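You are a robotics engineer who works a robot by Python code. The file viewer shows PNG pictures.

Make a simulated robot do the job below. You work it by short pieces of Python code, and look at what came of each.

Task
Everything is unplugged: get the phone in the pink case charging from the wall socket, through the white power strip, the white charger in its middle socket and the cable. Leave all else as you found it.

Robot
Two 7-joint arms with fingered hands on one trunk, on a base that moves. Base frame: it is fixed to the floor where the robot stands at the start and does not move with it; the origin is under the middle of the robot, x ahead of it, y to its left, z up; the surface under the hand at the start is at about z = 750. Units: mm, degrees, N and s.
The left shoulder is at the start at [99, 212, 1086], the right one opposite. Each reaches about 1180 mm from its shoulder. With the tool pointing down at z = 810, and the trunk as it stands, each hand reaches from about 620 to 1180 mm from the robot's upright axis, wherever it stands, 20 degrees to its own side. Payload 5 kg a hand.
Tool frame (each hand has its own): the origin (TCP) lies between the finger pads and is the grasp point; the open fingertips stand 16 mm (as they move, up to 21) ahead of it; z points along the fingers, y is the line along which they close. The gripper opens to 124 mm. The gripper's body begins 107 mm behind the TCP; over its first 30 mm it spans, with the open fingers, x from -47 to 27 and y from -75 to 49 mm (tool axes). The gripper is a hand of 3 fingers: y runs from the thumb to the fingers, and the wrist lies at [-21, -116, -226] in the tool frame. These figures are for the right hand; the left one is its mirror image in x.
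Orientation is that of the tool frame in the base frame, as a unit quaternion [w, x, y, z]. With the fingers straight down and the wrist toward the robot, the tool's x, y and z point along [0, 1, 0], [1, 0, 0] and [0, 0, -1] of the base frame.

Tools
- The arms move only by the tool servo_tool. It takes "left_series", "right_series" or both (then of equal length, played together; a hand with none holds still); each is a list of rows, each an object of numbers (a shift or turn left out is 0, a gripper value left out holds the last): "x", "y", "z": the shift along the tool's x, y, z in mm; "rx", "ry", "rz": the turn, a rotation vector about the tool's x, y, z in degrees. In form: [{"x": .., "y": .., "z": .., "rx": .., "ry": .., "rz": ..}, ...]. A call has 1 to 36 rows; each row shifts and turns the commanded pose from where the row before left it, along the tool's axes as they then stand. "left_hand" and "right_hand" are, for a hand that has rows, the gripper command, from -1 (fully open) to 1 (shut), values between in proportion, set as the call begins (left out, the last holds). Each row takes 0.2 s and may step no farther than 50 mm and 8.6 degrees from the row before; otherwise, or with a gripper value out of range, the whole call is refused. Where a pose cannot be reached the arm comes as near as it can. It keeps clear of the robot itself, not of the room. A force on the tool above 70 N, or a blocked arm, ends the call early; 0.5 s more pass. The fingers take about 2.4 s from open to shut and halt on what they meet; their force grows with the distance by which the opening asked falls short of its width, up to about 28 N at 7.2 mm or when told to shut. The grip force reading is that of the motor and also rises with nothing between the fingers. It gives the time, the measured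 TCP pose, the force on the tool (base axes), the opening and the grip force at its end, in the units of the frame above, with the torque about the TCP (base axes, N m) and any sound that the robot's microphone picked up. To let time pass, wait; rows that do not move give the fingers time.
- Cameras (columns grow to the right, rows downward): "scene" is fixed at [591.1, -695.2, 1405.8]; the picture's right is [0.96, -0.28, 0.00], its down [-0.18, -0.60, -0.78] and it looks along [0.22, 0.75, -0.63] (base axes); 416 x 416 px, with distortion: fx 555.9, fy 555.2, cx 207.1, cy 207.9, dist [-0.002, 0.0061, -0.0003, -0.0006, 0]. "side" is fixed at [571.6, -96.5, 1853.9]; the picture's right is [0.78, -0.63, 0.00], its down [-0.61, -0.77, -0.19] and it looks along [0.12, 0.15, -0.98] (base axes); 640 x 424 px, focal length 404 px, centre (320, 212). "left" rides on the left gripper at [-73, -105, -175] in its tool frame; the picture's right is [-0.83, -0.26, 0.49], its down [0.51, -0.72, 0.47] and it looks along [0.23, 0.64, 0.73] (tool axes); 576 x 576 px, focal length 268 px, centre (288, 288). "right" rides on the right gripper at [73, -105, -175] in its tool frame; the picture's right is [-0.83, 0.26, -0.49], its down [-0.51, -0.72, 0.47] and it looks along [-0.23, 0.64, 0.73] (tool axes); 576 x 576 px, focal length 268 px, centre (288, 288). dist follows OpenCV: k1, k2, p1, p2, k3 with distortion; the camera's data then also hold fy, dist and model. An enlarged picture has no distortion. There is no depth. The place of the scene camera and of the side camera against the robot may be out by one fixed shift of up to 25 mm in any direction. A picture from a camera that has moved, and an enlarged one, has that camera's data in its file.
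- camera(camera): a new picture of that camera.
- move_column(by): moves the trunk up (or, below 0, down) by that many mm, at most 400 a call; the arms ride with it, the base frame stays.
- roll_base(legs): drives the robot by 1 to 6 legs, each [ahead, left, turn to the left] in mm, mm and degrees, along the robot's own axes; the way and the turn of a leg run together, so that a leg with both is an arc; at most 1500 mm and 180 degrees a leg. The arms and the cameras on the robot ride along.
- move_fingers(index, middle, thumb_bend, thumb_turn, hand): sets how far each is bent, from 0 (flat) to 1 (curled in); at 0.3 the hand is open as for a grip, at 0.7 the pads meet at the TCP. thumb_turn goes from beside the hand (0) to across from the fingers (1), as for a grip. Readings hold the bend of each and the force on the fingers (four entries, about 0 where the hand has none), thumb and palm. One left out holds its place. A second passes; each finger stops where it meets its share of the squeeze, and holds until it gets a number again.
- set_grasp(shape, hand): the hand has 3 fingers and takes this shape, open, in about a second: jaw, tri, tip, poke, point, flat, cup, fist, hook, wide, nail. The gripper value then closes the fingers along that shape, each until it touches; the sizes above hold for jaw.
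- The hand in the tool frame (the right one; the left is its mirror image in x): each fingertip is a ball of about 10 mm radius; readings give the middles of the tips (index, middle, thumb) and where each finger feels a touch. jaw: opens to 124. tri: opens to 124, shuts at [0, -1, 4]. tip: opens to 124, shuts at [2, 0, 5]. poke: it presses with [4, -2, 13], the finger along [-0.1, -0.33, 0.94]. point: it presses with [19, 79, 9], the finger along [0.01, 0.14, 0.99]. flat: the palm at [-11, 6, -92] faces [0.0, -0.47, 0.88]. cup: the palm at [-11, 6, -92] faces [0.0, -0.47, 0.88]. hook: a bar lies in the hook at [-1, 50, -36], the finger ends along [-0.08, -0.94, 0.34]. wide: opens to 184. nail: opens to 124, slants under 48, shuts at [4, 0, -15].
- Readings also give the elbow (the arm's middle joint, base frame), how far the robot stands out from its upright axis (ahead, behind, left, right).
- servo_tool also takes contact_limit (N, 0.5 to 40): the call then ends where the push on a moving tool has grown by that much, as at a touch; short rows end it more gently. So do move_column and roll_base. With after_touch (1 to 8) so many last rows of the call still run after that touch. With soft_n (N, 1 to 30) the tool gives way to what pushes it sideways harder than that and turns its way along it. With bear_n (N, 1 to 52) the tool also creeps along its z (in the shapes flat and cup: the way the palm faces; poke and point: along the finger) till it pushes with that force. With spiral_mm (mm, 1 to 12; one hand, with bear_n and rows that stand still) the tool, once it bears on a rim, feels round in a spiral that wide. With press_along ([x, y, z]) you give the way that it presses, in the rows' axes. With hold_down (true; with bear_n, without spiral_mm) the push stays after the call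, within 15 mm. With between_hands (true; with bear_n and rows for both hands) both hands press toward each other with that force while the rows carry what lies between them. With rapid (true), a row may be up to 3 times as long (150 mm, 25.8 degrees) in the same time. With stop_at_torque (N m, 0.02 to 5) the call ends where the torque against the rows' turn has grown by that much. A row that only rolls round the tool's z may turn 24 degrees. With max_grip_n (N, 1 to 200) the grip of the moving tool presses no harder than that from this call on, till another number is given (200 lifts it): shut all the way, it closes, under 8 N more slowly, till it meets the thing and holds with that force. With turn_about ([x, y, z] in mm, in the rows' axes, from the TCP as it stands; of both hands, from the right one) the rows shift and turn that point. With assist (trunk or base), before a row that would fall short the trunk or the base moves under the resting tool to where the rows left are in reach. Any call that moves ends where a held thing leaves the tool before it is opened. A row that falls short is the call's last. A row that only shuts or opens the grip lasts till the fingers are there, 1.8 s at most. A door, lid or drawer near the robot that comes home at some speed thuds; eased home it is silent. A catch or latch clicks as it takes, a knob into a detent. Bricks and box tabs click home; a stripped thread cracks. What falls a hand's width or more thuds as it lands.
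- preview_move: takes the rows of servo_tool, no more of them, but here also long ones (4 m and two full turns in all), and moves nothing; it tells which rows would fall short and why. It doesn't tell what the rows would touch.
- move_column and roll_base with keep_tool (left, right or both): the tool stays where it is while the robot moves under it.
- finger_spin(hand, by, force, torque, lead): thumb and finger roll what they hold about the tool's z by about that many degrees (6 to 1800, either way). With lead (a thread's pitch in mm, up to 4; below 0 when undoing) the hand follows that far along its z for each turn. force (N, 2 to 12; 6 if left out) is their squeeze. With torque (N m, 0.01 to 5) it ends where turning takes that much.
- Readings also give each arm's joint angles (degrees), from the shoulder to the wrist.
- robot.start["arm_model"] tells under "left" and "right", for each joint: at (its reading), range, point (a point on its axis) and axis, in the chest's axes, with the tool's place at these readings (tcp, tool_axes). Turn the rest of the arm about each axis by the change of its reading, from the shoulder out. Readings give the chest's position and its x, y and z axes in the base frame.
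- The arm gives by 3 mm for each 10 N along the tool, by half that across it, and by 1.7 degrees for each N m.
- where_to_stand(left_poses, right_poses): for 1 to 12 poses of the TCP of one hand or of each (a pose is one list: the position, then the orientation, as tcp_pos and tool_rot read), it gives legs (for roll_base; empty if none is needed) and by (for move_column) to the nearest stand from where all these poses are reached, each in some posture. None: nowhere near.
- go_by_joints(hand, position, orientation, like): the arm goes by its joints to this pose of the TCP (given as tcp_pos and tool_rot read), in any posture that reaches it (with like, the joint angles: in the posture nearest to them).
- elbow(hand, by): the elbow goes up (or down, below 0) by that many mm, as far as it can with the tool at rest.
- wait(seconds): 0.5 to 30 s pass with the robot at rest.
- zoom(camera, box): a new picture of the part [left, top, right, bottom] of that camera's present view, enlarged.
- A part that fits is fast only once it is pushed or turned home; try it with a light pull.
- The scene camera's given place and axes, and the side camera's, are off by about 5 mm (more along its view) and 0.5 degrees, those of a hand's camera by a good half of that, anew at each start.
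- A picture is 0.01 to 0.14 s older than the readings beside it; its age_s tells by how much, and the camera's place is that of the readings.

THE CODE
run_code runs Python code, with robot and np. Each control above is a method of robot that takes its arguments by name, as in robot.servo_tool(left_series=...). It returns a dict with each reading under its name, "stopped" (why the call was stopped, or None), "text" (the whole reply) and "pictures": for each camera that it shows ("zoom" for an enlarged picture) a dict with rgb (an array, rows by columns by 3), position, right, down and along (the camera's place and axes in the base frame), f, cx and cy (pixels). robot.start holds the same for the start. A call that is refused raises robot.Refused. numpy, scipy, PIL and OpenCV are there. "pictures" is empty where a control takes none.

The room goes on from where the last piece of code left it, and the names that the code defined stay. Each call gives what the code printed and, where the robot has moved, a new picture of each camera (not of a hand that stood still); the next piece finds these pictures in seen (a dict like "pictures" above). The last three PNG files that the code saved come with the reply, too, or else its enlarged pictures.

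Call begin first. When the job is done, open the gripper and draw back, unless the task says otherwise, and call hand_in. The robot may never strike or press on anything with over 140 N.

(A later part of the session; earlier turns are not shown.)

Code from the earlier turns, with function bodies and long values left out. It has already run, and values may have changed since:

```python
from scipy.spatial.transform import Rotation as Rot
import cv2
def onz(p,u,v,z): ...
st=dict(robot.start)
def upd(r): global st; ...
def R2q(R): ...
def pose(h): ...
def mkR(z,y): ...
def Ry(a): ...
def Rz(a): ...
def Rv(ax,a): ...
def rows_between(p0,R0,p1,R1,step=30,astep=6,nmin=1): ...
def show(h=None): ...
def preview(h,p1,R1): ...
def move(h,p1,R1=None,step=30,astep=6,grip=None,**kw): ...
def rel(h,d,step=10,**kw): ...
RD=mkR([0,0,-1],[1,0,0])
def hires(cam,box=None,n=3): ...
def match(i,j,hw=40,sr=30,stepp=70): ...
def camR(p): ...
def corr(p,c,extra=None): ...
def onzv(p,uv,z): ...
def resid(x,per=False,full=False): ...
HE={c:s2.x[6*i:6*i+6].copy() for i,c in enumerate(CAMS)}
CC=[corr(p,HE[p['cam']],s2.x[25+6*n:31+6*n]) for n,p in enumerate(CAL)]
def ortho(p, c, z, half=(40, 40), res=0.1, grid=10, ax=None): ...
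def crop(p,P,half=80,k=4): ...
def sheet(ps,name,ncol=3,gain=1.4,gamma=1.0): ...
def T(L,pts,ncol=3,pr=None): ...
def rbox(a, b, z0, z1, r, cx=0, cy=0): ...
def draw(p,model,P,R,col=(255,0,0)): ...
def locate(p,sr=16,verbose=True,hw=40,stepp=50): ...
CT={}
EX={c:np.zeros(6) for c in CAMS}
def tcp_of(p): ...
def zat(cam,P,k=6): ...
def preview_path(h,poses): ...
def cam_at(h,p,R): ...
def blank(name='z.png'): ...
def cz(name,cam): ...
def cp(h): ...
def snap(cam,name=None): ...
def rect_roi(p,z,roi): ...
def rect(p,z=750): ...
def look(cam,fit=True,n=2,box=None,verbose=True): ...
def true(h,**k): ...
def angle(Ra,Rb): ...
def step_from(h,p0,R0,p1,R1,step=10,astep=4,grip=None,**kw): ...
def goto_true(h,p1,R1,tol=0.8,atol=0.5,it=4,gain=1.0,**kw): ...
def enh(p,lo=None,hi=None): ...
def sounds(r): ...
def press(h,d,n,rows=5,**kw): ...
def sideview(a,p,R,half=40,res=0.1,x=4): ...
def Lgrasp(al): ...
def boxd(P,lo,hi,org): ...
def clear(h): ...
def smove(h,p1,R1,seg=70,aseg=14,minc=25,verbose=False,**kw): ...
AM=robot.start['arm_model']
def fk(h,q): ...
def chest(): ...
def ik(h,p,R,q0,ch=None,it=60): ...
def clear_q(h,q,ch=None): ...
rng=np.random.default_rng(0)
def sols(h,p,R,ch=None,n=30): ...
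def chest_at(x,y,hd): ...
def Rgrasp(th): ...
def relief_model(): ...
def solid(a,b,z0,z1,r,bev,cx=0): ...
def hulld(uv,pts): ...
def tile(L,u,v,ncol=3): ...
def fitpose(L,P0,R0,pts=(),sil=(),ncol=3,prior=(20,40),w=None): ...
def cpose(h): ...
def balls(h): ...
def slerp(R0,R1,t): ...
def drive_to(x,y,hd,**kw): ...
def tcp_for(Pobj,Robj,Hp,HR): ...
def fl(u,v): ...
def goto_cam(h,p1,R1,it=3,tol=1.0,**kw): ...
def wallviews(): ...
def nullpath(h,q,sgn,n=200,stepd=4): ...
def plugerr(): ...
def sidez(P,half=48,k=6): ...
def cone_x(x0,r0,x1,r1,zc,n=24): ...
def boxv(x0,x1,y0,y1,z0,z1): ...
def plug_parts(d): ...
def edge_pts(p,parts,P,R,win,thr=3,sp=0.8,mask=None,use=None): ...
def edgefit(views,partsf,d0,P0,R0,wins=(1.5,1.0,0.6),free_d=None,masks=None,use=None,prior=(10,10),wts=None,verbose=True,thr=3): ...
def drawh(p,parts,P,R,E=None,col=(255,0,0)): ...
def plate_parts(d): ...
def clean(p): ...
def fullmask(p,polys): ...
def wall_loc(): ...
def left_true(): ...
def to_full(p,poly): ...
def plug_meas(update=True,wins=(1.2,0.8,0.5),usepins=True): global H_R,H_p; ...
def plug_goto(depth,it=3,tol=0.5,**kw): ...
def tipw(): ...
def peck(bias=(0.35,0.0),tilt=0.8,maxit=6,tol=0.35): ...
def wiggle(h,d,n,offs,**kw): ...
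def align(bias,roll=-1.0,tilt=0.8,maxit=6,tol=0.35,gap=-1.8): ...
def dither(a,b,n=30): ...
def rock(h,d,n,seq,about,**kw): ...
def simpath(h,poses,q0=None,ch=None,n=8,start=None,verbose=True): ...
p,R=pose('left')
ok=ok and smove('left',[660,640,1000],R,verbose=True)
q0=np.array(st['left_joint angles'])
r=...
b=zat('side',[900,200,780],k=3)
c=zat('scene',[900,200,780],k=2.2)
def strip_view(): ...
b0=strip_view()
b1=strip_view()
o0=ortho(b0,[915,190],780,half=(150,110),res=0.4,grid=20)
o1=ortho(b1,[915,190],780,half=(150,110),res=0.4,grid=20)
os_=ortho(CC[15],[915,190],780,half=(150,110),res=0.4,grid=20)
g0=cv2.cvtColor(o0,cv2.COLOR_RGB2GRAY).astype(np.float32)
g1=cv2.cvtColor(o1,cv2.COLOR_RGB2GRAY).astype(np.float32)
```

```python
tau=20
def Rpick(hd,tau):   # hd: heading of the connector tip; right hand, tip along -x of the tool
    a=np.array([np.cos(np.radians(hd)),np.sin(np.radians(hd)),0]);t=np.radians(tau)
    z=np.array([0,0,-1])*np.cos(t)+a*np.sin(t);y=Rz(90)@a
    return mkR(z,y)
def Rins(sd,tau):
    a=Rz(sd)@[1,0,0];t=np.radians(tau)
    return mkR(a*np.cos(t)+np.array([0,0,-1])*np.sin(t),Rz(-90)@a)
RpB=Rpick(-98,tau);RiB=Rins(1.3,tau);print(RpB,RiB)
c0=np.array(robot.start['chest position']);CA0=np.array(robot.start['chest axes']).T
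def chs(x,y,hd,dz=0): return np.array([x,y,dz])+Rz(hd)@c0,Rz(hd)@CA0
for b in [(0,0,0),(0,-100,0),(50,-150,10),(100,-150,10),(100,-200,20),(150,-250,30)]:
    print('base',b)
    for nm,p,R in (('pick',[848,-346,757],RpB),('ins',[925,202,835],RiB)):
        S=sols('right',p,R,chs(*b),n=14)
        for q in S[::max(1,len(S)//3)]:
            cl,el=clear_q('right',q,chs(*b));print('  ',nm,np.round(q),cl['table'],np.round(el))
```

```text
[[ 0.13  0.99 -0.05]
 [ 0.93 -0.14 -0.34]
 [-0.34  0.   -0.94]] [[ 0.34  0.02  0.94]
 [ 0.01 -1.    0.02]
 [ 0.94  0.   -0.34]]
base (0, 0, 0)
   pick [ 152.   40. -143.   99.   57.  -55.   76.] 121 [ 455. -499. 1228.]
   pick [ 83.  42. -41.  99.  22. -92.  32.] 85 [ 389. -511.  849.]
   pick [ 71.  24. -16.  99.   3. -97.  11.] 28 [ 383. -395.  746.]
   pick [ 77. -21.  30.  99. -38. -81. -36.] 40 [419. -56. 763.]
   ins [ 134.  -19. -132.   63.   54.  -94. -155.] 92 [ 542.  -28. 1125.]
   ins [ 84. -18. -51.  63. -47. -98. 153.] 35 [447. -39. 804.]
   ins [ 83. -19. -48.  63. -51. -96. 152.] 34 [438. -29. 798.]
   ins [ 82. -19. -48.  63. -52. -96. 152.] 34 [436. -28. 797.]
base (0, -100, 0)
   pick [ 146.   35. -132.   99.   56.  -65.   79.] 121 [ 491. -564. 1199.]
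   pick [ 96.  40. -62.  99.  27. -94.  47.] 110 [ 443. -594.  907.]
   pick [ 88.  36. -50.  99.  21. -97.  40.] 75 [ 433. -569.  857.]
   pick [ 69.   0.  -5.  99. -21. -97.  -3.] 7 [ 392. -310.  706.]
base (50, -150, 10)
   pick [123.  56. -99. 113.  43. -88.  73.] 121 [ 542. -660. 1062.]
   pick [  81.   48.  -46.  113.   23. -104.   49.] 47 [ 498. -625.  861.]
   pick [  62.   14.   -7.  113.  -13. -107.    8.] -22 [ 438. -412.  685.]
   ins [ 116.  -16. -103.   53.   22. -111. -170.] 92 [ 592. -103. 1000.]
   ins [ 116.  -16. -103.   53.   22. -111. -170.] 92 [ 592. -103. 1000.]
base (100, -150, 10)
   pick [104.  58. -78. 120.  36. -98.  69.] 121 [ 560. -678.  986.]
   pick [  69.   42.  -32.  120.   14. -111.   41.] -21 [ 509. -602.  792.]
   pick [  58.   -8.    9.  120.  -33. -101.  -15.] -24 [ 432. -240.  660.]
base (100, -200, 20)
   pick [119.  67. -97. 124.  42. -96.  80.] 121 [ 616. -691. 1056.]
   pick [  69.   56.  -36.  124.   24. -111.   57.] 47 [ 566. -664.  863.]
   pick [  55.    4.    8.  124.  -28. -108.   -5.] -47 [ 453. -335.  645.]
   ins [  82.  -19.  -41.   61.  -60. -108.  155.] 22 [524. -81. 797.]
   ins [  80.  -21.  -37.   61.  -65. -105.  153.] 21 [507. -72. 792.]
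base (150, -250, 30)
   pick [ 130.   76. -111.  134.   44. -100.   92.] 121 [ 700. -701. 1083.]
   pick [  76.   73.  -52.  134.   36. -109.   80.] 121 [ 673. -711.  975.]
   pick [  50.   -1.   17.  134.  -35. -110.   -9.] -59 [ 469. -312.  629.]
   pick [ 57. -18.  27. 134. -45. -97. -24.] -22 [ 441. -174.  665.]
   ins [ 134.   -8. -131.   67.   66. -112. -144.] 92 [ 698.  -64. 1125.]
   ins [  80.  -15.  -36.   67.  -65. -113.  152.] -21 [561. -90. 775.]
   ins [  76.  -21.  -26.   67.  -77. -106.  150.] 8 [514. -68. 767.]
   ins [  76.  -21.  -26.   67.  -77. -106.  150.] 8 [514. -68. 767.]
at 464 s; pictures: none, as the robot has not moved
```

```python
def RpickL(hd,tau):
    a=np.array([np.cos(np.radians(hd)),np.sin(np.radians(hd)),0]);t=np.radians(tau)
    return mkR(np.array([0,0,-1])*np.cos(t)+a*np.sin(t),Rz(-90)@a)
def RinsL(sd,tau):
    a=Rz(sd)@[1,0,0];t=np.radians(tau)
    return mkR(a*np.cos(t)+np.array([0,0,-1])*np.sin(t),Rz(90)@a)
def margin(h,q):
    rg=np.array(AM[h]['range']);return np.minimum(q-rg[:,0],rg[:,1]-q).min()
def best(h,p,R,ch,n=16,k=2,mt=25):
    S=[(margin(h,q),q) for q in sols(h,p,R,ch,n=n) if min(clear_q(h,q,ch)[0].values())>mt]
    S.sort(key=lambda s:-s[0])
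    for m,q in S[:k]:
        cl,el=clear_q(h,q,ch);print('     m',round(m),np.round(q),min(cl.values()),np.round(el))
    return [q for m,q in S]
for b in [(0,-200,0),(0,-350,0),(100,-400,0),(0,-300,-20)]:
    print('base',b)
    print('  pickL');best('left',[848,-346,757],RpickL(-98,20),chs(*b))
    print('  insL');best('left',[925,202,835],RinsL(1.3,20),chs(*b))
for b in [(0,0,0),(0,0,20),(0,0,40),(50,80,20),(-50,50,20)]:
    print('base',b)
    print('  insR');best('right',[925,202,835],RiB,chs(*b))
    print('  pickR');best('right',[848,-346,757],RpB,chs(*b),k=1)
```

```text
base (0, -200, 0)
  pickL
  insL
     m 30 [ 67.  36. -28. 101. -21. -79. 142.] 35 [333. 277. 761.]
     m 22 [ 72.  42. -38. 101. -17. -81. 150.] 47 [342. 314. 802.]
base (0, -350, 0)
  pickL
     m 3 [ 119.    7.  -89.   38.  117. -112. -159.] 121 [ 575. -112. 1023.]
  insL
     m 38 [ 61.  38. -12.  95. -16. -64. 134.] 37 [293. 155. 758.]
     m 2 [ 86. -21.  59.  95. -20. -36.  44.] 26 [ 462. -277.  805.]
base (100, -400, 0)
  pickL
     m 8 [ 114.   25.  -82.   72.  116. -107. -144.] 121 [637. -14. 994.]
     m 3 [ 108.   24.  -72.   72.  110. -112. -141.] 121 [631. -22. 957.]
  insL
     m 37 [ 46.  40.   3. 107. -12. -63. 129.] 30 [297. 124. 734.]
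     m 9 [ 58.  69. -32. 107.  -5. -67. 163.] 82 [300. 251. 919.]
base (0, -300, -20)
  pickL
     m 12 [ 119.   37.  -91.   61.  124. -103. -149.] 121 [ 631.  -27. 1035.]
     m 11 [ 136.   32. -128.   61.  149.  -92. -161.] 121 [ 638.  -61. 1137.]
  insL
     m 12 [ 96. -11.  84. 106.  -9. -39.  22.] 39 [ 539. -326.  852.]
base (0, 0, 0)
  insR
     m 9 [ 127.  -14. -119.   63.   39. -101. -161.] 92 [ 556.  -63. 1076.]
     m 8 [  87.  -15.  -57.   63.  -41. -100.  156.] 38 [465. -54. 818.]
  pickR
     m 31 [101.  51. -69.  99.  34. -84.  47.] 121 [ 403. -560.  959.]
base (0, 0, 20)
  insR
     m 12 [ 138.    6. -135.   82.   55. -101. -146.] 92 [ 619.  -28. 1163.]
     m 10 [ 139.    5. -137.   82.   56. -100. -145.] 92 [ 616.  -22. 1169.]
  pickR
     m 35 [120.  82. -96. 109.  42. -75.  59.] 121 [ 424. -568. 1070.]
base (0, 0, 40)
  insR
     m 8 [ 142.   34. -139.   96.   51. -107. -140.] 92 [ 679.  -30. 1172.]
     m 8 [ 142.   35. -138.   96.   50. -107. -141.] 92 [ 680.  -33. 1168.]
  pickR
     m 31 [ 86. 111. -77. 113.  46. -60.  68.] 121 [ 430. -514. 1181.]
base (50, 80, 20)
  insR
     m 9 [ 141.   15. -136.   98.   52. -106. -139.] 92 [ 681.  -20. 1184.]
     m 2 [ 147.    8. -145.   98.   61.  -98. -133.] 92 [ 661.   26. 1227.]
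  pickR
     m 31 [ 128.   92. -106.  113.   42.  -70.   55.] 121 [ 394. -529. 1077.]
base (-50, 50, 20)
  insR
     m 15 [ 136.   13. -132.   80.   47.  -99. -151.] 92 [ 585.  -32. 1144.]
     m 2 [ 142.    6. -145.   80.   59.  -91. -145.] 92 [ 565.   16. 1191.]
  pickR
     m 45 [107.  81. -82.  99.  44. -70.  51.] 121 [ 378. -514. 1054.]
at 464 s; pictures: none, as the robot has not moved
```

```python
def family(h,p,R,ch,q0,n=25):
    out=[]
    for q3 in np.linspace(-90,10,9):
        q=np.array(q0,float);q[2]=q3;q[4]=q0[4]-(q3-q0[2])*0.8;q[0]=q0[0]-(q3-q0[2])*0.6
        q=ik(h,p,R,q,ch,it=40)
        if q is not None and q[6]>60:
            cl,el=clear_q(h,q,ch);out.append((margin(h,q),cl['table'],q,el))
    return out
res=[]
for tau_ in (15,):
  for dz in (0,80):
    for bx in (-50,50):
      for by in (0,100):
        for hd in (0,15,30):
            ch=chs(bx,by,hd,dz)
            F=[f for f in family('right',[925,202,835],Rins(1.3,tau_),ch,[87,-15,-57,63,-41,-100,156]) if f[1]>30]
            if F:
                f=max(F,key=lambda f:f[0]);print(tau_,dz,bx,by,hd,'m',round(f[0]),f[1],np.round(f[2]),np.round(f[3]))
```

```text
15 0 -50 0 0 m 6 46 [ 94. -16. -62.  51. -36. -95. 166.] [438. -46. 858.]
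15 0 -50 0 15 m 3 39 [  96.    6.  -66.   68.  -24. -106.  169.] [512. -89. 855.]
15 0 -50 0 30 m 3 32 [  90.   26.  -59.   81.  -23. -112.  168.] [ 553. -105.  841.]
15 0 -50 100 0 m 10 32 [ 90.  -4. -61.  68. -35. -96. 162.] [444. -46. 821.]
15 0 -50 100 15 m 5 33 [  93.   18.  -65.   81.  -23. -107.  167.] [513. -88. 841.]
15 0 -50 100 30 m 3 33 [  86.   37.  -57.   92.  -21. -112.  169.] [ 549. -103.  843.]
15 0 50 0 0 m 4 31 [  93.   -9.  -74.   72.  -28. -111.  168.] [ 546. -102.  839.]
15 80 -50 0 15 m 13 42 [ 76.  -9. -30.  62. -64. -86. 159.] [390.  -1. 826.]
15 80 -50 0 30 m 16 34 [ 67.  -7.  -4.  76. -77. -78. 150.] [351.  55. 777.]
15 80 -50 100 0 m 12 46 [ 78. -11. -45.  61. -55. -84. 160.] [379.   8. 838.]
15 80 -50 100 15 m 19 32 [ 70.  -1. -27.  75. -61. -83. 153.] [375.  24. 785.]
15 80 -50 100 30 m 15 34 [ 61.  -8.   7.  87. -77. -68. 142.] [311. 136. 750.]
15 80 50 0 0 m 8 36 [ 78. -14. -59.  65. -50. -99. 164.] [466. -63. 837.]
15 80 50 0 15 m 5 31 [  81.    5.  -61.   79.  -39. -110.  166.] [ 542. -100.  838.]
15 80 50 100 0 m 7 32 [  81.    0.  -66.   80.  -39. -104.  165.] [496. -79. 835.]
15 80 50 100 15 m 2 34 [ 53. -21.  -9.  91. -85. -67. 142.] [313. 133. 750.]
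at 464 s; pictures: none, as the robot has not moved
```

```python
r=upd(robot.move_column(by=105,keep_tool='left'));print(r['stopped'],st['chest position'],st['chest axes']);show();print(clear('left'),clear('right'))
for b in [(120,-250,17),(10,-90,16)]:
    r=drive_to(*b,keep_tool='left');print(clear('left'),clear('right'),st['left_joint angles'],st['left_elbow'],pose('right')[0])
    if r['stopped'] or min(clear('left').values())<60: break
```

```text
None [319.9, -329.6, 1173.1] [[0.8077, 0.2478, -0.535], [-0.2933, 0.956, 0.0], [0.5115, 0.1569, 0.8448]]
left p [ 898.8  399.7 1048.8] z [ 0.  0. -1.] y [0.87 0.5  0.  ] F [1.0, -0.1, -0.5] M [0.0, -0.02, 0.01] w 0.1 g 0.1 
   j [104.8, 63.3, -51.1, 87.6, 61.4, -80.7, 30.3] el [378.7, 344.4, 1112.5] ff [0.0, 0.0, 0.1, 0.1, 0.1, 0.1]
right p [ 900.  -389.6  972.1] z [ 0.14 -0.04 -0.99] y [0.99 0.01 0.14] F [-0.4, 0.1, 0.2] M [-0.01, -0.01, 0.02] w 23.6 g 0.1 
   j [78.3, 49.8, -36.5, 141.0, 33.6, -115.1, 67.6] el [742.5, -785.9, 953.9] ff [0.0, 0.0, 0.0, 0.1, 0.1, 0.1]
{'cab': 315, 'items': 234, 'table': 377, 'wallL': 406} {'cab': 1002, 'items': 1004, 'table': 140, 'wallL': 1100}
base [126.2, -243.9, 16.6] None []
{'cab': 295, 'items': 212, 'table': 376, 'wallL': 389} {'cab': 856, 'items': 848, 'table': 141, 'wallL': 1018} [110.3, 46.2, -54.8, 78.4, 52.8, -83.9, 35.8] [381.2, 392.5, 1106.3] [ 768.3 -289.   972.4]
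base [0.2, -91.9, 16.8] None []
{'cab': 289, 'items': 167, 'table': 388, 'wallL': 355} {'cab': 682, 'items': 658, 'table': 144, 'wallL': 881} [115.0, 28.1, -59.4, 67.5, 46.2, -85.3, 43.0] [385.4, 451.6, 1118.8] [ 650.9 -136.   973.2]
at 475 s; pictures: scene, right, side
```

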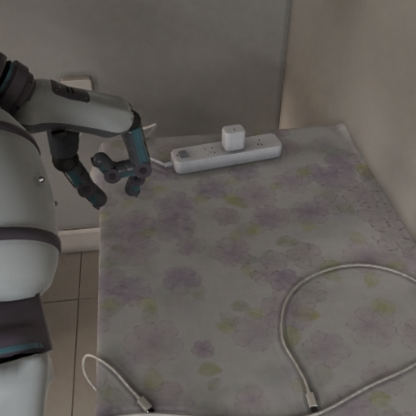

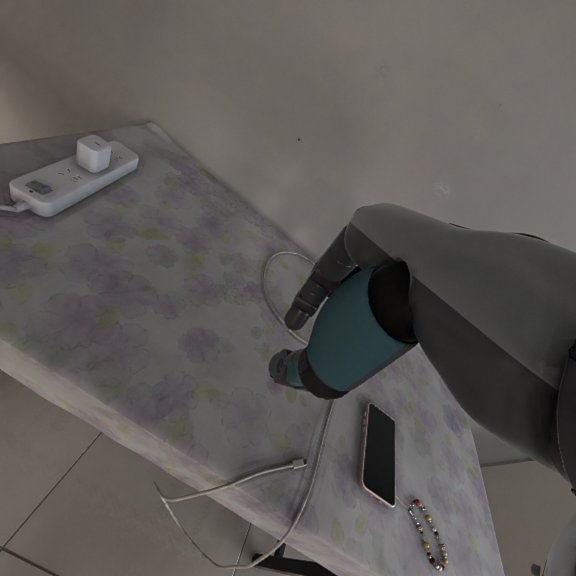

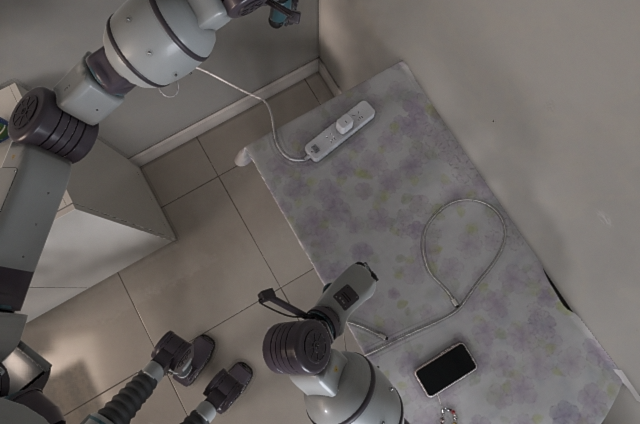

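```python
r=drive_to(-40,90,15,keep_tool='left');print(clear('left'),clear('right'));show()
tau=15
RpB=Rpick(-98,tau);RiB=Rins(1.3,tau)
poses=[(np.array([848,-346,860.]),RpB),(np.array([848,-346,757.]),RpB),(np.array([848,-330,880.]),RpB),(np.array([880,-50,930.]),slerp(RpB,RiB,0.5)),(np.array([925,202,900.]),RiB),(np.array([925,202,835.]),RiB)]
simpath('right',poses)
print(preview_path('right',poses))
```

```text
base [-34.8, 92.8, 14.9] None []
{'cab': 275, 'items': 101, 'table': 401, 'wallL': 262} {'cab': 541, 'items': 502, 'table': 171, 'wallL': 719}
left p [ 901.1  401.4 1049.9] z [ 0. -0. -1.] y [0.87 0.5  0.  ] F [-0.2, -1.1, 0.5] M [-0.02, 0.03, -0.01] w 0.1 g 0.0 
   j [115.8, 16.5, -61.4, 67.0, 41.1, -90.9, 54.1] el [413.2, 541.4, 1123.7] ff [0.0, 0.0, 0.0, 0.1, 0.0, 0.0]
right p [607.6  28.5 972.4] z [ 0.14 -0.04 -0.99] y [ 0.99 -0.03  0.14] F [0.2, -0.1, -0.1] M [-0.02, 0.0, 0.02] w 23.6 g 0.0 
   j [78.5, 49.7, -36.4, 141.1, 33.8, -115.2, 67.6] el [437.4, -361.4, 955.1] ff [0.0, 0.0, 0.1, 0.0, 0.1, 0.0]
[ 848. -346.  860.] [ 68.  70. -30.  95.  41. -77.  35.] {'cab': 578, 'items': 548, 'table': 195, 'wallL': 755} [ 342. -483. 1028.]
[ 848. -346.  757.] [ 61.  67. -32.  92.  36. -69.  38.] {'cab': 626, 'items': 548, 'table': 132, 'wallL': 928} [ 335. -475.  995.]
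[ 848. -330.  880.] [ 70.  69. -30.  97.  41. -80.  34.] {'cab': 626, 'items': 548, 'table': 147, 'wallL': 928} [ 351. -477. 1027.]
[880. -50. 930.] [ 70.  43. -30. 111.   1. -92.  94.] {'cab': 626, 'items': 548, 'table': 134, 'wallL': 744} [ 418. -329.  891.]
[925. 202. 900.] [ 75.   6. -40.  79. -48. -95. 153.] {'cab': 421, 'items': 473, 'table': 70, 'wallL': 466} [437. -26. 824.]
[925. 202. 835.] [ 72.   6. -41.  75. -49. -92. 159.] {'cab': 410, 'items': 468, 'table': 31, 'wallL': 466} [422. -27. 809.]
every row is in reach
right fingertips at the last pose, as now bent (base frame): [[931.0, 180.0, 835.0], [867.0, 204.0, 837.0], [929.0, 223.0, 834.0]]
at 480 s; pictures: scene, right, side
```

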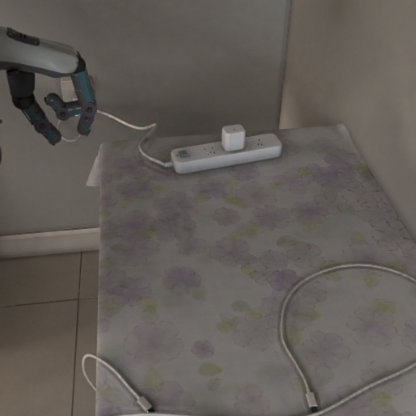

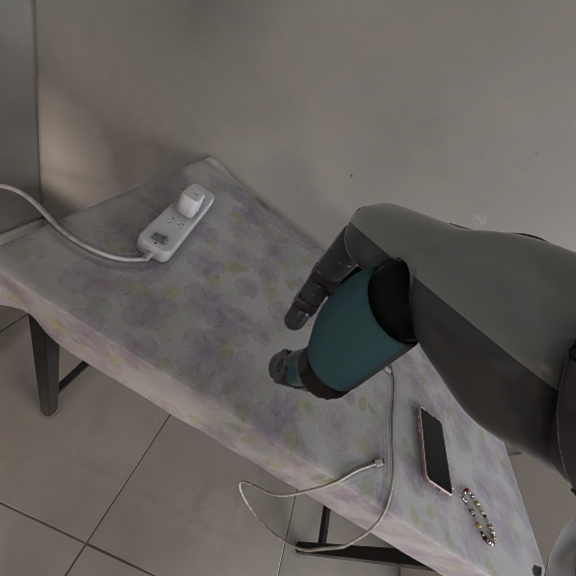

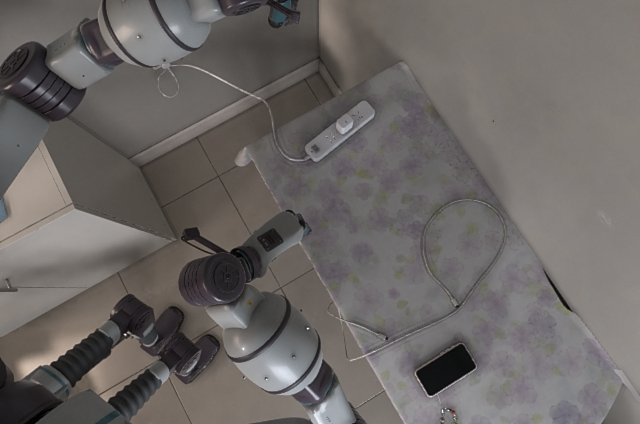

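```python
upd(robot.set_grasp(shape='nail',hand='right'))
upd(robot.servo_tool(right_series=[{}],right_hand=0.82))
ok=smove('right',[830,-80,940],slerp(RpB,RiB,0.3),verbose=False);show('right')
ok=ok and smove('right',[925,202,900],RiB,verbose=True);show('right');print(st['right_fingertips'])
```

```text
right p [830.3 -79.1 940.4] z [ 0.3   0.03 -0.95] y [ 0.83 -0.49  0.25] F [0.4, 0.2, -0.8] M [0.04, -0.03, -0.01] w 10.9 g 0.1 
   j [79.2, 55.4, -39.9, 114.7, 21.7, -95.5, 81.5] el [421.9, -397.6, 980.5] ff [0.0, 0.1, 0.0, 0.0, 0.0, 0.1]
   [846.7 -34.7 933.5] [433.7, -359.5, 948.4] {'cab': 626, 'items': 547, 'table': 167, 'wallL': 729} [0.2, -0.3, 0.4]
   [860.8  13.7 925.9] [449.8, -309.3, 912.4] {'cab': 616, 'items': 547, 'table': 132, 'wallL': 684} [-1.2, 1.2, 0.5]
   [878.2  60.6 919.5] [454.6, -258.7, 884.1] {'cab': 570, 'items': 547, 'table': 112, 'wallL': 638} [0.1, 0.3, 0.0]
   [894.2 107.5 912.2] [462.0, -193.3, 860.6] {'cab': 520, 'items': 547, 'table': 96, 'wallL': 591} [0.1, 0.5, -0.4]
   [909.5 153.3 905.9] [461.1, -126.0, 848.1] {'cab': 476, 'items': 520, 'table': 91, 'wallL': 540} [-0.5, -0.4, -0.1]
   [923.9 202.3 899.9] [458.8, -45.9, 839.6] {'cab': 433, 'items': 485, 'table': 74, 'wallL': 466} [-0.6, -0.2, 0.8]
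right p [923.9 202.3 899.9] z [ 0.96  0.02 -0.26] y [ 0.03 -1.    0.01] F [-0.6, -0.2, 0.8] M [-0.03, 0.01, 0.0] w 10.9 g 0.1 
   j [77.4, 9.2, -45.7, 79.6, -42.5, -98.6, 155.6] el [458.8, -45.9, 839.6] ff [0.0, 0.1, 0.0, 0.0, 0.1, 0.0]
[[5.4, 15.0, -14.5], [-12.9, -4.4, -56.5], [3.2, -17.4, -16.1]]
at 497 s; pictures: scene, right, side
```

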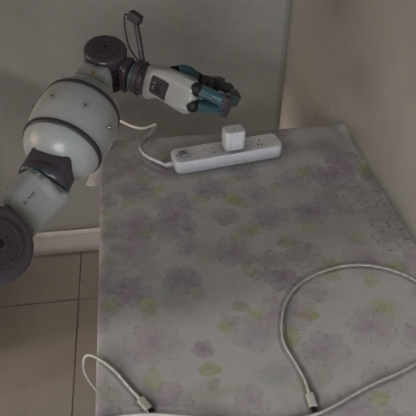

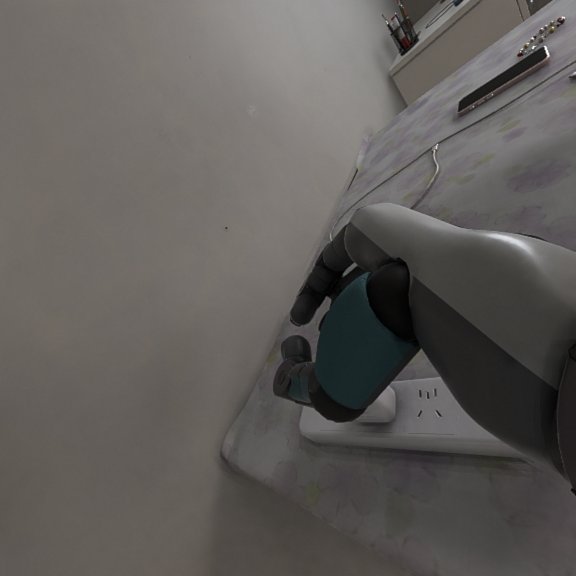

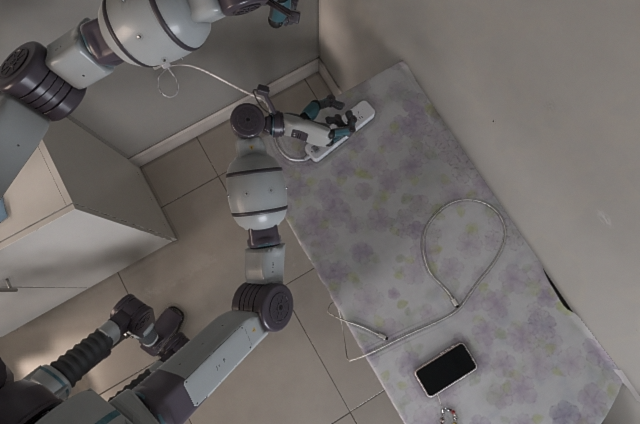

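```python
def segd(P,a,b):
    a=np.array(a,float);b=np.array(b,float);t=np.clip((P-a)@(b-a)/((b-a)@(b-a)),0,1);return np.linalg.norm(P-(a+t[:,None]*(b-a)),axis=1)
def handpts(h,p,R):
    s_=1 if h=='right' else -1
    L=np.array([[0,0,-15,30],[0,15,-55,50],[-8*s_,0,-100,55],[-15*s_,-50,-160,50],[-21*s_,-116,-226,55],[73*s_,-105,-175,25]],float)
    return p+L[:,:3]@R.T,L[:,3]
def armpts(h,q,ch=None):
    c,CA=ch if ch is not None else chest();p,R,pts,_=fk(h,q);W=lambda x:c+CA@x
    t=np.linspace(0,1,8)[:,None];sh,el,wr=W(pts[1]),W(pts[3]),W(pts[5])
    hp,hr=handpts(h,W(p),CA@R)
    return np.vstack([sh+(el-sh)*t,el+(wr-el)*t,hp]),np.r_[np.full(8,65),np.interp(t[:,0],[0,.2,.45,.6,.75,.9,1],[65,50,70,78,70,45,50]),hr]
def gap(A,B): return (np.linalg.norm(A[0][:,None]-B[0][None],axis=2)-A[1][:,None]-B[1][None]).min()
PP=np.array([925,202,826.])
qR=ik('right',[935,202,835],RiB,st['right_joint angles']);qR2=np.array(st['right_joint angles'])
AR=[armpts('right',qR),armpts('right',qR2)];AR=(np.vstack([a[0] for a in AR]+[[[925,202,900],[925,190,960]]]),np.r_[AR[0][1],AR[1][1],20,30])
tL,RcL=CT['left'];cands=[]
for i in range(1500):
    az=rng.uniform(55,100);el_=rng.uniform(12,24);d=rng.uniform(200,300)
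    u=np.array([np.cos(np.radians(az))*np.cos(np.radians(el_)),np.sin(np.radians(az))*np.cos(np.radians(el_)),np.sin(np.radians(el_))]);C=PP+d*u
    px=np.array([rng.uniform(380,500),rng.uniform(130,450)]);dc=np.r_[(px-288)/268,1];dc/=np.linalg.norm(dc)
    M=Rot.from_rotvec(u*rng.uniform(-np.pi,np.pi)).as_matrix()@Rot.align_vectors([-u],[dc])[0].as_matrix()
    R=M@RcL.T;p=C-R@tL
    hp,hr=handpts('left',p,R)
    if np.linalg.norm(hp[4]-[-25,323,1173])>900: continue
    g=gap((hp,hr),AR)
    if g<45 or (hp[:,2]-hr).min()<800 or ((np.array([1150,200,0])-hp)@[0.99,-0.14,0]-hr).min()<40: continue
    q=ik('left',p,R,st['left_joint angles'])
    if q is None: continue
    cl,elb=clear_q('left',q);g=gap(armpts('left',q),AR)
    cands.append((min(margin('left',q),20)+min(g,70)/3-az/5-d/20,az,el_,d,px,p,R,q,g,cl))
cands.sort(key=lambda c:-c[0])
for c in cands[:8]: print(np.round(c[:4]),c[4].round(),c[5].round(),c[6][:,2],c[7].round(),round(c[8]),c[9])
```

```text
at 497 s; pictures: none, as the robot has not moved
```

```python
from collections import Counter
cands=[];why=Counter()
for i in range(6000):
    az=rng.uniform(70,120);el_=rng.uniform(10,35);d=rng.uniform(200,380)
    u=np.array([np.cos(np.radians(az))*np.cos(np.radians(el_)),np.sin(np.radians(az))*np.cos(np.radians(el_)),np.sin(np.radians(el_))]);C=PP+d*u
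    px=np.array([rng.uniform(340,520),rng.uniform(80,500)]);dc=np.r_[(px-288)/268,1];dc/=np.linalg.norm(dc)
    M=Rot.from_rotvec(u*rng.uniform(-np.pi,np.pi)).as_matrix()@Rot.align_vectors([-u],[dc])[0].as_matrix()
    R=M@RcL.T;p=C-R@tL
    hp,hr=handpts('left',p,R)
    if np.linalg.norm(hp[4]-[-25,323,1173])>905: why['reach']+=1;continue
    g=gap((hp,hr),AR)
    if g<30: why['gap']+=1;continue
    if (hp[:,2]-hr).min()<780 or ((np.array([1150,200,0])-hp)@[0.99,-0.14,0]-hr).min()<40: why['env']+=1;continue
    q=ik('left',p,R,st['left_joint angles'],it=40)
    if q is None: why['ik']+=1;continue
    cl,elb=clear_q('left',q);g=gap(armpts('left',q),AR)
    cands.append((min(margin('left',q),20)+min(g,70)/3-az/3-d/20-el_/3,az,el_,d,px,p,R,q,g,cl))
    if why['ik']>150: break
cands.sort(key=lambda c:-c[0]);print(why,len(cands))
for c in cands[:8]: print(np.round(c[:4]),c[4].round(),c[5].round(),c[6][:,2],c[7].round(),round(c[8]),c[9])
```

```text
Counter({'reach': 4368, 'gap': 1235, 'env': 245, 'ik': 1}) 151
[-10. 109.  11. 271.] [433.  90.] [1025.  361.  943.] [ 0.96 -0.14 -0.25] [106.  21. -80.  48.   3.  30.  10.] 89 {'cab': 208, 'items': 53, 'table': 186, 'wallL': 232}
[-12. 114.  14. 248.] [440. 131.] [1031.  350.  890.] [ 0.82 -0.12 -0.56] [ 122.   15. -122.   45.   49.   30.   15.] 76 {'cab': 282, 'items': 109, 'table': 165, 'wallL': 255}
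[-13. 112.  16. 273.] [341.  82.] [1031.  383.  859.] [ 0.74  0.1  -0.66] [ 107.   15.  -75.   43.  114.  -30. -102.] 71 {'cab': 222, 'items': 71, 'table': 194, 'wallL': 260}
[-13. 117.  12. 273.] [470.  93.] [1016.  410.  856.] [ 0.73 -0.05 -0.68] [ 123.   18. -127.   49.   61.   22.   19.] 79 {'cab': 285, 'items': 105, 'table': 174, 'wallL': 228}
[-14. 106.  15. 330.] [499. 162.] [987. 378. 996.] [ 0.9  -0.4  -0.17] [110.  22. -85.  42.   9.  54.  12.] 94 {'cab': 230, 'items': 64, 'table': 248, 'wallL': 185}
[-14. 106.  14. 337.] [381. 160.] [1002.  381.  936.] [ 0.89 -0.27 -0.38] [ 125.   17. -127.   42.   38.   49.    5.] 93 {'cab': 294, 'items': 114, 'table': 253, 'wallL': 205}
[-14. 104.  17. 332.] [415. 150.] [994. 360. 983.] [ 0.92 -0.34 -0.19] [ 118.   21. -102.   45.   15.   49.    1.] 81 {'cab': 267, 'items': 88, 'table': 258, 'wallL': 201}
[-14. 112.  10. 337.] [398. 106.] [988. 418. 944.] [ 0.97 -0.09 -0.24] [107.  29. -84.  58.   6.  27.   6.] 90 {'cab': 206, 'items': 41, 'table': 230, 'wallL': 185}
at 497 s; pictures: none, as the robot has not moved
```

```python
c1,CA1=chest();b1=st['robot x, y, heading']
for bx,by,hd in [(-35,93,15),(20,100,0),(0,150,0),(30,180,-5),(0,180,-10),(40,200,-15),(0,200,-20),(60,150,0)]:
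    ch=chest_at(bx,by,hd)
    F=[f for f in family('right',[935,202,835],RiB,ch,[77,0,-45,70,-50,-90,156]) if f[1]>20]
    shL=ch[0]+ch[1]@[20,211.7,0]
    if F:
        f=max(F,key=lambda f:f[0]);print(bx,by,hd,'m',round(f[0]),f[1],np.round(f[2]),np.round(f[3]),'shL',shL.round())
    else: print(bx,by,hd,'none')
```

```text
-35 93 15 m 18 28 [ 68.  -1. -28.  73. -60. -84. 154.] [388.  18. 791.] shL [ -10.  320. 1160.]
20 100 0 m 14 29 [ 71.  -9. -47.  71. -55. -89. 157.] [412. -10. 806.] shL [ 103.  313. 1160.]
0 150 0 m 16 30 [ 70.  -5. -45.  73. -53. -86. 156.] [396.   6. 802.] shL [  83.  363. 1160.]
30 180 -5 m 17 26 [ 68.  -6. -48.  78. -53. -86. 154.] [395.  12. 788.] shL [ 131.  385. 1160.]
0 180 -10 m 11 39 [ 72. -12. -50.  68. -53. -82. 157.] [374.  29. 816.] shL [ 119.  375. 1160.]
40 200 -15 m 13 35 [ 73.  -9. -61.  73. -45. -87. 159.] [403.  -3. 818.] shL [ 175.  384. 1160.]
0 200 -20 m 6 49 [ 77. -17. -63.  61. -45. -81. 162.] [373.  24. 854.] shL [ 151.  372. 1160.]
60 150 0 m 10 23 [ 56. -13. -32.  83. -70. -78. 146.] [360.  69. 751.] shL [ 143.  363. 1160.]
at 497 s; pictures: none, as the robot has not moved
```

```python
sp=corr(snap('side'),HE['side'],EX['side'])
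print([onz(sp,u,v,0).round() for u,v in [(175,240),(0,335),(150,315),(175,310)]], onz(sp,20,345,700))
r=drive_to(0,135,15,keep_tool='both');print(clear('left'),clear('right'),st['right_joint angles'],st['left_joint angles'])
r=drive_to(0,135,-4,keep_tool='both');print(clear('left'),clear('right'),st['right_joint angles'],st['left_joint angles'])
r=drive_to(28,170,-4,keep_tool='both');print(clear('left'),clear('right'));show();print(st['stands out'])
```

```text
[array([210., 491.,   0.]), array([-633.,  626.,   -0.]), array([-68., 284.,   0.]), array([ 31., 232.,   0.])] [-139.48  290.51  700.  ]
base [-5.1, 135.9, 14.9] None []
{'cab': 270, 'items': 91, 'table': 400, 'wallL': 209} {'cab': 436, 'items': 490, 'table': 61, 'wallL': 468} [72.6, 13.7, -44.3, 89.6, -43.1, -100.9, 152.7] [114.1, 17.0, -61.0, 75.5, 40.4, -96.2, 59.2]
base [7.2, 135.5, -4.3] None []
{'cab': 269, 'items': 109, 'table': 396, 'wallL': 172} {'cab': 419, 'items': 470, 'table': 78, 'wallL': 469} [77.4, -6.3, -54.8, 75.4, -45.3, -93.9, 154.5] [108.1, 43.7, -54.2, 91.3, 42.4, -102.0, 63.6]
base [26.0, 170.2, -3.8] None []
{'cab': 270, 'items': 105, 'table': 397, 'wallL': 143} {'cab': 419, 'items': 471, 'table': 69, 'wallL': 469}
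left p [ 902.3  397.4 1050.5] z [ 0. -0. -1.] y [0.87 0.5  0.  ] F [-0.3, -0.5, 1.2] M [0.02, -0.01, -0.01] w 0.1 g 0.1 
   j [107.5, 42.2, -54.0, 95.1, 42.0, -105.5, 67.0] el [511.7, 648.4, 1083.7] ff [0.0, 0.1, 0.0, 0.0, 0.1, 0.0]
right p [924.6 198.1 899.9] z [ 0.97  0.02 -0.26] y [ 0.02 -1.    0.01] F [1.1, 0.3, 0.3] M [0.0, -0.02, 0.0] w 10.9 g 0.1 
   j [74.5, -2.2, -53.9, 82.9, -45.6, -94.9, 152.0] el [430.8, -24.8, 820.2] ff [0.1, 0.0, 0.0, 0.0, 0.0, 0.1]
[915.0, 284.0, 607.0, 288.0]
at 505 s; pictures: scene, right, left, side
```

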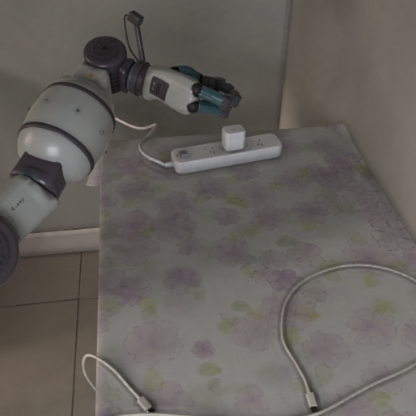

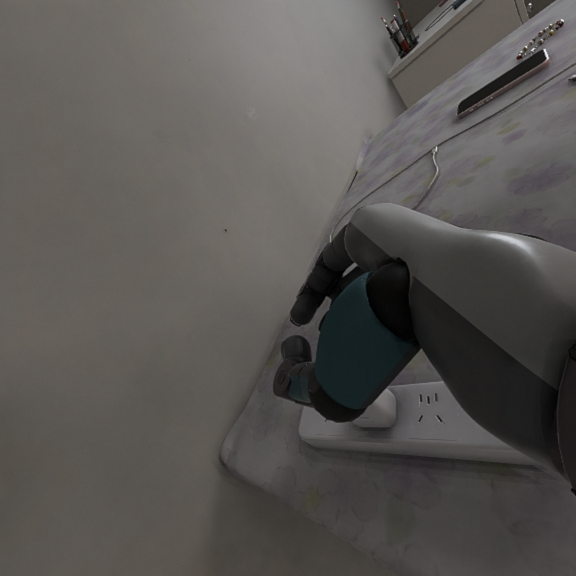

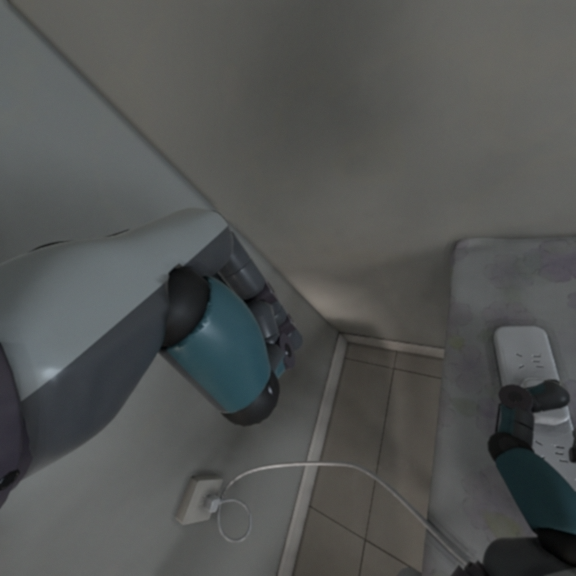

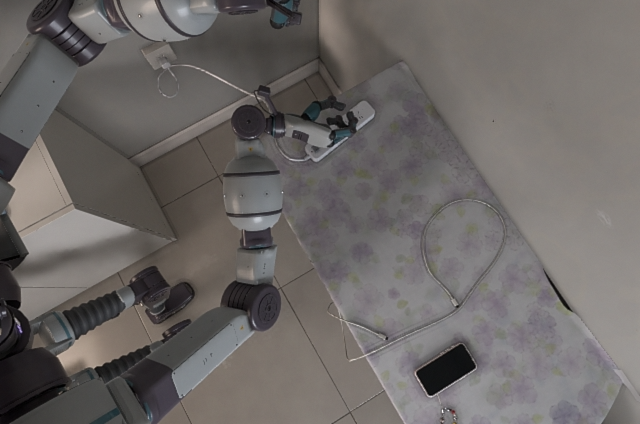

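```python
qR=ik('right',[935,202,835],RiB,st['right_joint angles']);qR2=np.array(st['right_joint angles'])
AR=[armpts('right',qR),armpts('right',qR2)];AR=(np.vstack([a[0] for a in AR]+[[[925,202,900],[925,190,960]]]),np.r_[AR[0][1],AR[1][1],20,30])
c,CA=chest();shL=c+CA@[20,211.7,0]
cands=[];why=Counter()
for i in range(9000):
    az=rng.uniform(45,90);el_=rng.uniform(15,40);d=rng.uniform(160,300)
    u=np.array([np.cos(np.radians(az))*np.cos(np.radians(el_)),np.sin(np.radians(az))*np.cos(np.radians(el_)),np.sin(np.radians(el_))]);C=PP+d*u
    px=np.array([rng.uniform(340,520),rng.uniform(80,500)]);dc=np.r_[(px-288)/268,1];dc/=np.linalg.norm(dc)
    M=Rot.from_rotvec(u*rng.uniform(-np.pi,np.pi)).as_matrix()@Rot.align_vectors([-u],[dc])[0].as_matrix()
    R=M@RcL.T;p=C-R@tL
    hp,hr=handpts('left',p,R)
    if np.linalg.norm(hp[4]-shL)>905: why['reach']+=1;continue
    g=gap((hp,hr),AR)
    if g<25: why['gap']+=1;continue
    if (hp[:,2]-hr).min()<780 or ((np.array([1150,200,0])-hp)@[0.99,-0.14,0]-hr).min()<25: why['env']+=1;continue
    q=ik('left',p,R,st['left_joint angles'],it=40)
    if q is None: why['ik']+=1;continue
    cl,elb=clear_q('left',q);g=gap(armpts('left',q),AR)
    cands.append((min(margin('left',q),20)/2+min(g,60)/4-az/2-d/30-el_/8,az,el_,d,px,p,R,q,g,cl))
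cands.sort(key=lambda c:-c[0]);print(why,len(cands),shL)
for c in cands[:10]: print(np.round(c[:4]),c[4].round(),c[5].round(),c[6][:,2],c[6][:,1],c[7].round(),round(c[8]),c[9])
```

```text
Counter({'reach': 5416, 'gap': 2329, 'env': 911, 'ik': 141}) 203 [ 125.09  374.04 1161.3 ]
[-15.  48.  40. 285.] [374. 466.] [979. 324. 817.] [-0.32 -0.74 -0.6 ] [ 0.29  0.53 -0.8 ] [ 99.  22. -41.  43.  63. -99.  79.] 68 {'cab': 250, 'items': 111, 'table': 252, 'wallL': 274}
[-22.  53.  34. 292.] [415. 465.] [948. 353. 815.] [-0.37 -0.74 -0.55] [ 0.11  0.56 -0.82] [ 100.   24.  -42.   41.   65. -107.   83.] 83 {'cab': 251, 'items': 110, 'table': 254, 'wallL': 255}
[-22.  64.  40. 298.] [374. 363.] [968. 307. 833.] [-0.55 -0.75 -0.36] [ 0.69 -0.17 -0.7 ] [ 98.  22. -38.  32.  88. -90.  30.] 69 {'cab': 247, 'items': 110, 'table': 248, 'wallL': 228}
[-22.  50.  38. 290.] [430. 470.] [945. 359. 829.] [-0.41 -0.66 -0.63] [ 0.11  0.65 -0.75] [ 102.   23.  -46.   40.   62. -110.   83.] 74 {'cab': 261, 'items': 115, 'table': 258, 'wallL': 270}
[-23.  67.  35. 296.] [512.  93.] [1058.  219. 1040.] [ 0.58 -0.78 -0.23] [-0.77 -0.62  0.14] [ 123.   25. -106.   33.    9.   78.    7.] 64 {'cab': 304, 'items': 131, 'table': 272, 'wallL': 251}
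[-24.  73.  18. 240.] [386.  88.] [1102.  235.  904.] [ 0.71 -0.53 -0.47] [-0.48 -0.85  0.23] [ 123.   22. -130.   34.   31.   61.   12.] 62 {'cab': 301, 'items': 132, 'table': 192, 'wallL': 268}
[-24.  73.  25. 292.] [493.  86.] [1088.  263. 1002.] [ 0.69 -0.68 -0.26] [-0.61 -0.73  0.3 ] [ 118.   28. -103.   33.   13.   71.   13.] 84 {'cab': 294, 'items': 126, 'table': 252, 'wallL': 222}
[-24.  71.  33. 287.] [354. 397.] [987. 282. 824.] [-0.43 -0.87 -0.25] [ 0.82 -0.26 -0.51] [ 92.  22. -32.  34.  98. -79.  22.] 59 {'cab': 223, 'items': 101, 'table': 212, 'wallL': 224}
[-24.  68.  25. 286.] [349. 101.] [1080.  233.  968.] [ 0.71 -0.67 -0.23] [-0.7  -0.71 -0.1 ] [ 122.   28. -110.   40.    6.   65.   -5.] 48 {'cab': 299, 'items': 128, 'table': 243, 'wallL': 246}
[-25.  72.  27. 291.] [513. 151.] [1016.  247. 1034.] [ 0.49 -0.86 -0.09] [-0.84 -0.5   0.19] [110.  29. -74.  36. -12.  87.  10.] 57 {'cab': 278, 'items': 119, 'table': 255, 'wallL': 220}
at 505 s; pictures: none, as the robot has not moved
```

```python
pO,RO=cands[0][5].copy(),cands[0][6].copy()
poses=[(pO+[0,30,120],RO),(pO,RO)]
simpath('left',poses);print(preview_path('left',poses))
p0,R0=pose('left');q=np.array(st['left_joint angles']);A0=armpts('right',st['right_joint angles'])
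for t in np.linspace(0,1,6):
    pp,RR=p0+(poses[0][0]-p0)*t,slerp(R0,RO,t);q=ik('left',pp,RR,q);A=armpts('left',q)
    print(round(gap(A,A0)),((np.array([1150,200,0])-A[0])@[0.99,-0.14,0]-A[1]).min().round())
```

```text
[979. 354. 937.] [ 106.   25.  -39.   45.   64. -107.   80.] {'cab': 266, 'items': 106, 'table': 320, 'wallL': 158} [ 570.  522. 1061.]
[979. 324. 817.] [ 99.  22. -41.  43.  63. -99.  79.] {'cab': 250, 'items': 111, 'table': 251, 'wallL': 251} [ 561.  502. 1008.]
every row is in reach
left fingertips at the last pose, as now bent (base frame): [[982.0, 319.0, 813.0], [984.0, 368.0, 852.0], [1001.0, 355.0, 850.0]]
114 211.0
119 191.0
128 172.0
131 152.0
124 114.0
119 81.0
at 505 s; pictures: scene, side
```

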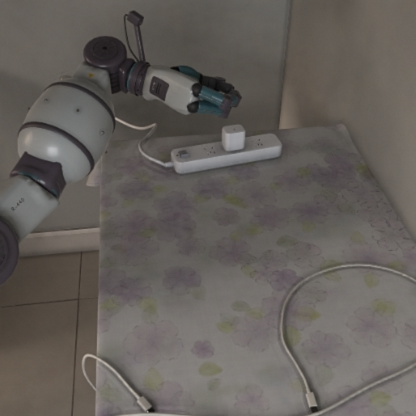

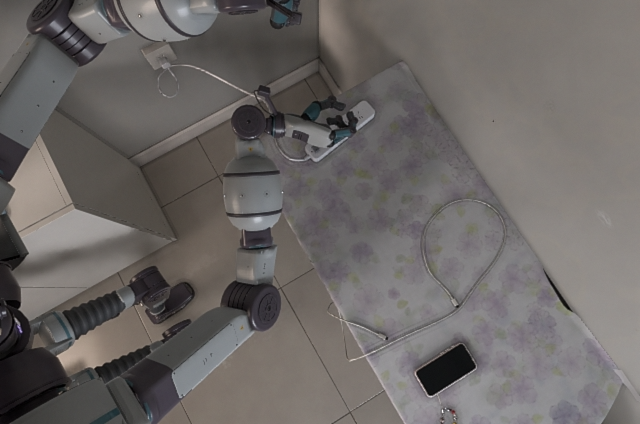

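```python
ok=smove('left',*poses[0]) and smove('left',*poses[1]);show('left')
ok=smove('right',[935,202,850],RiB,seg=25,verbose=True,minc=15,contact_limit=4);show('right')
a=zat('left',PP,k=3);c=zat('scene',[860,220,820],k=2.5)
sheet([enh(a),enh(c)],'a.png',ncol=2,gain=1)
```

```text
left p [979.4 324.5 816.2] z [-0.32 -0.74 -0.59] y [ 0.29  0.52 -0.8 ] F [0.6, -0.3, -0.2] M [0.01, 0.02, -0.02] w 0.1 g 0.1 
   j [99.8, 23.2, -44.2, 42.8, 66.2, -97.7, 79.2] el [564.0, 511.8, 1014.2] ff [0.0, 0.0, 0.1, 0.0, 0.0, 0.1]
   [927.7 200.4 882. ] [434.9, -30.7, 822.6] {'cab': 421, 'items': 475, 'table': 59, 'wallL': 466} [0.1, 0.6, 0.2]
   [931.4 202.6 866.9] [434.4, -25.3, 822.1] {'cab': 419, 'items': 474, 'table': 51, 'wallL': 464} [-0.2, 0.8, 0.9]
   [933.8 201.5 850.7] [432.1, -29.1, 819.8] {'cab': 419, 'items': 476, 'table': 41, 'wallL': 464} [-1.0, 0.1, 0.2]
right p [933.8 201.5 850.7] z [ 0.97  0.02 -0.26] y [ 0.02 -1.    0.  ] F [-1.0, 0.1, 0.2] M [-0.01, -0.03, 0.0] w 10.9 g 0.1 
   j [74.9, -1.5, -57.6, 77.6, -43.7, -93.4, 159.0] el [432.1, -29.1, 819.8] ff [0.0, 0.0, 0.0, 0.0, 0.0, 0.0]
at 517 s; pictures: scene, right, left, side, a.png
```

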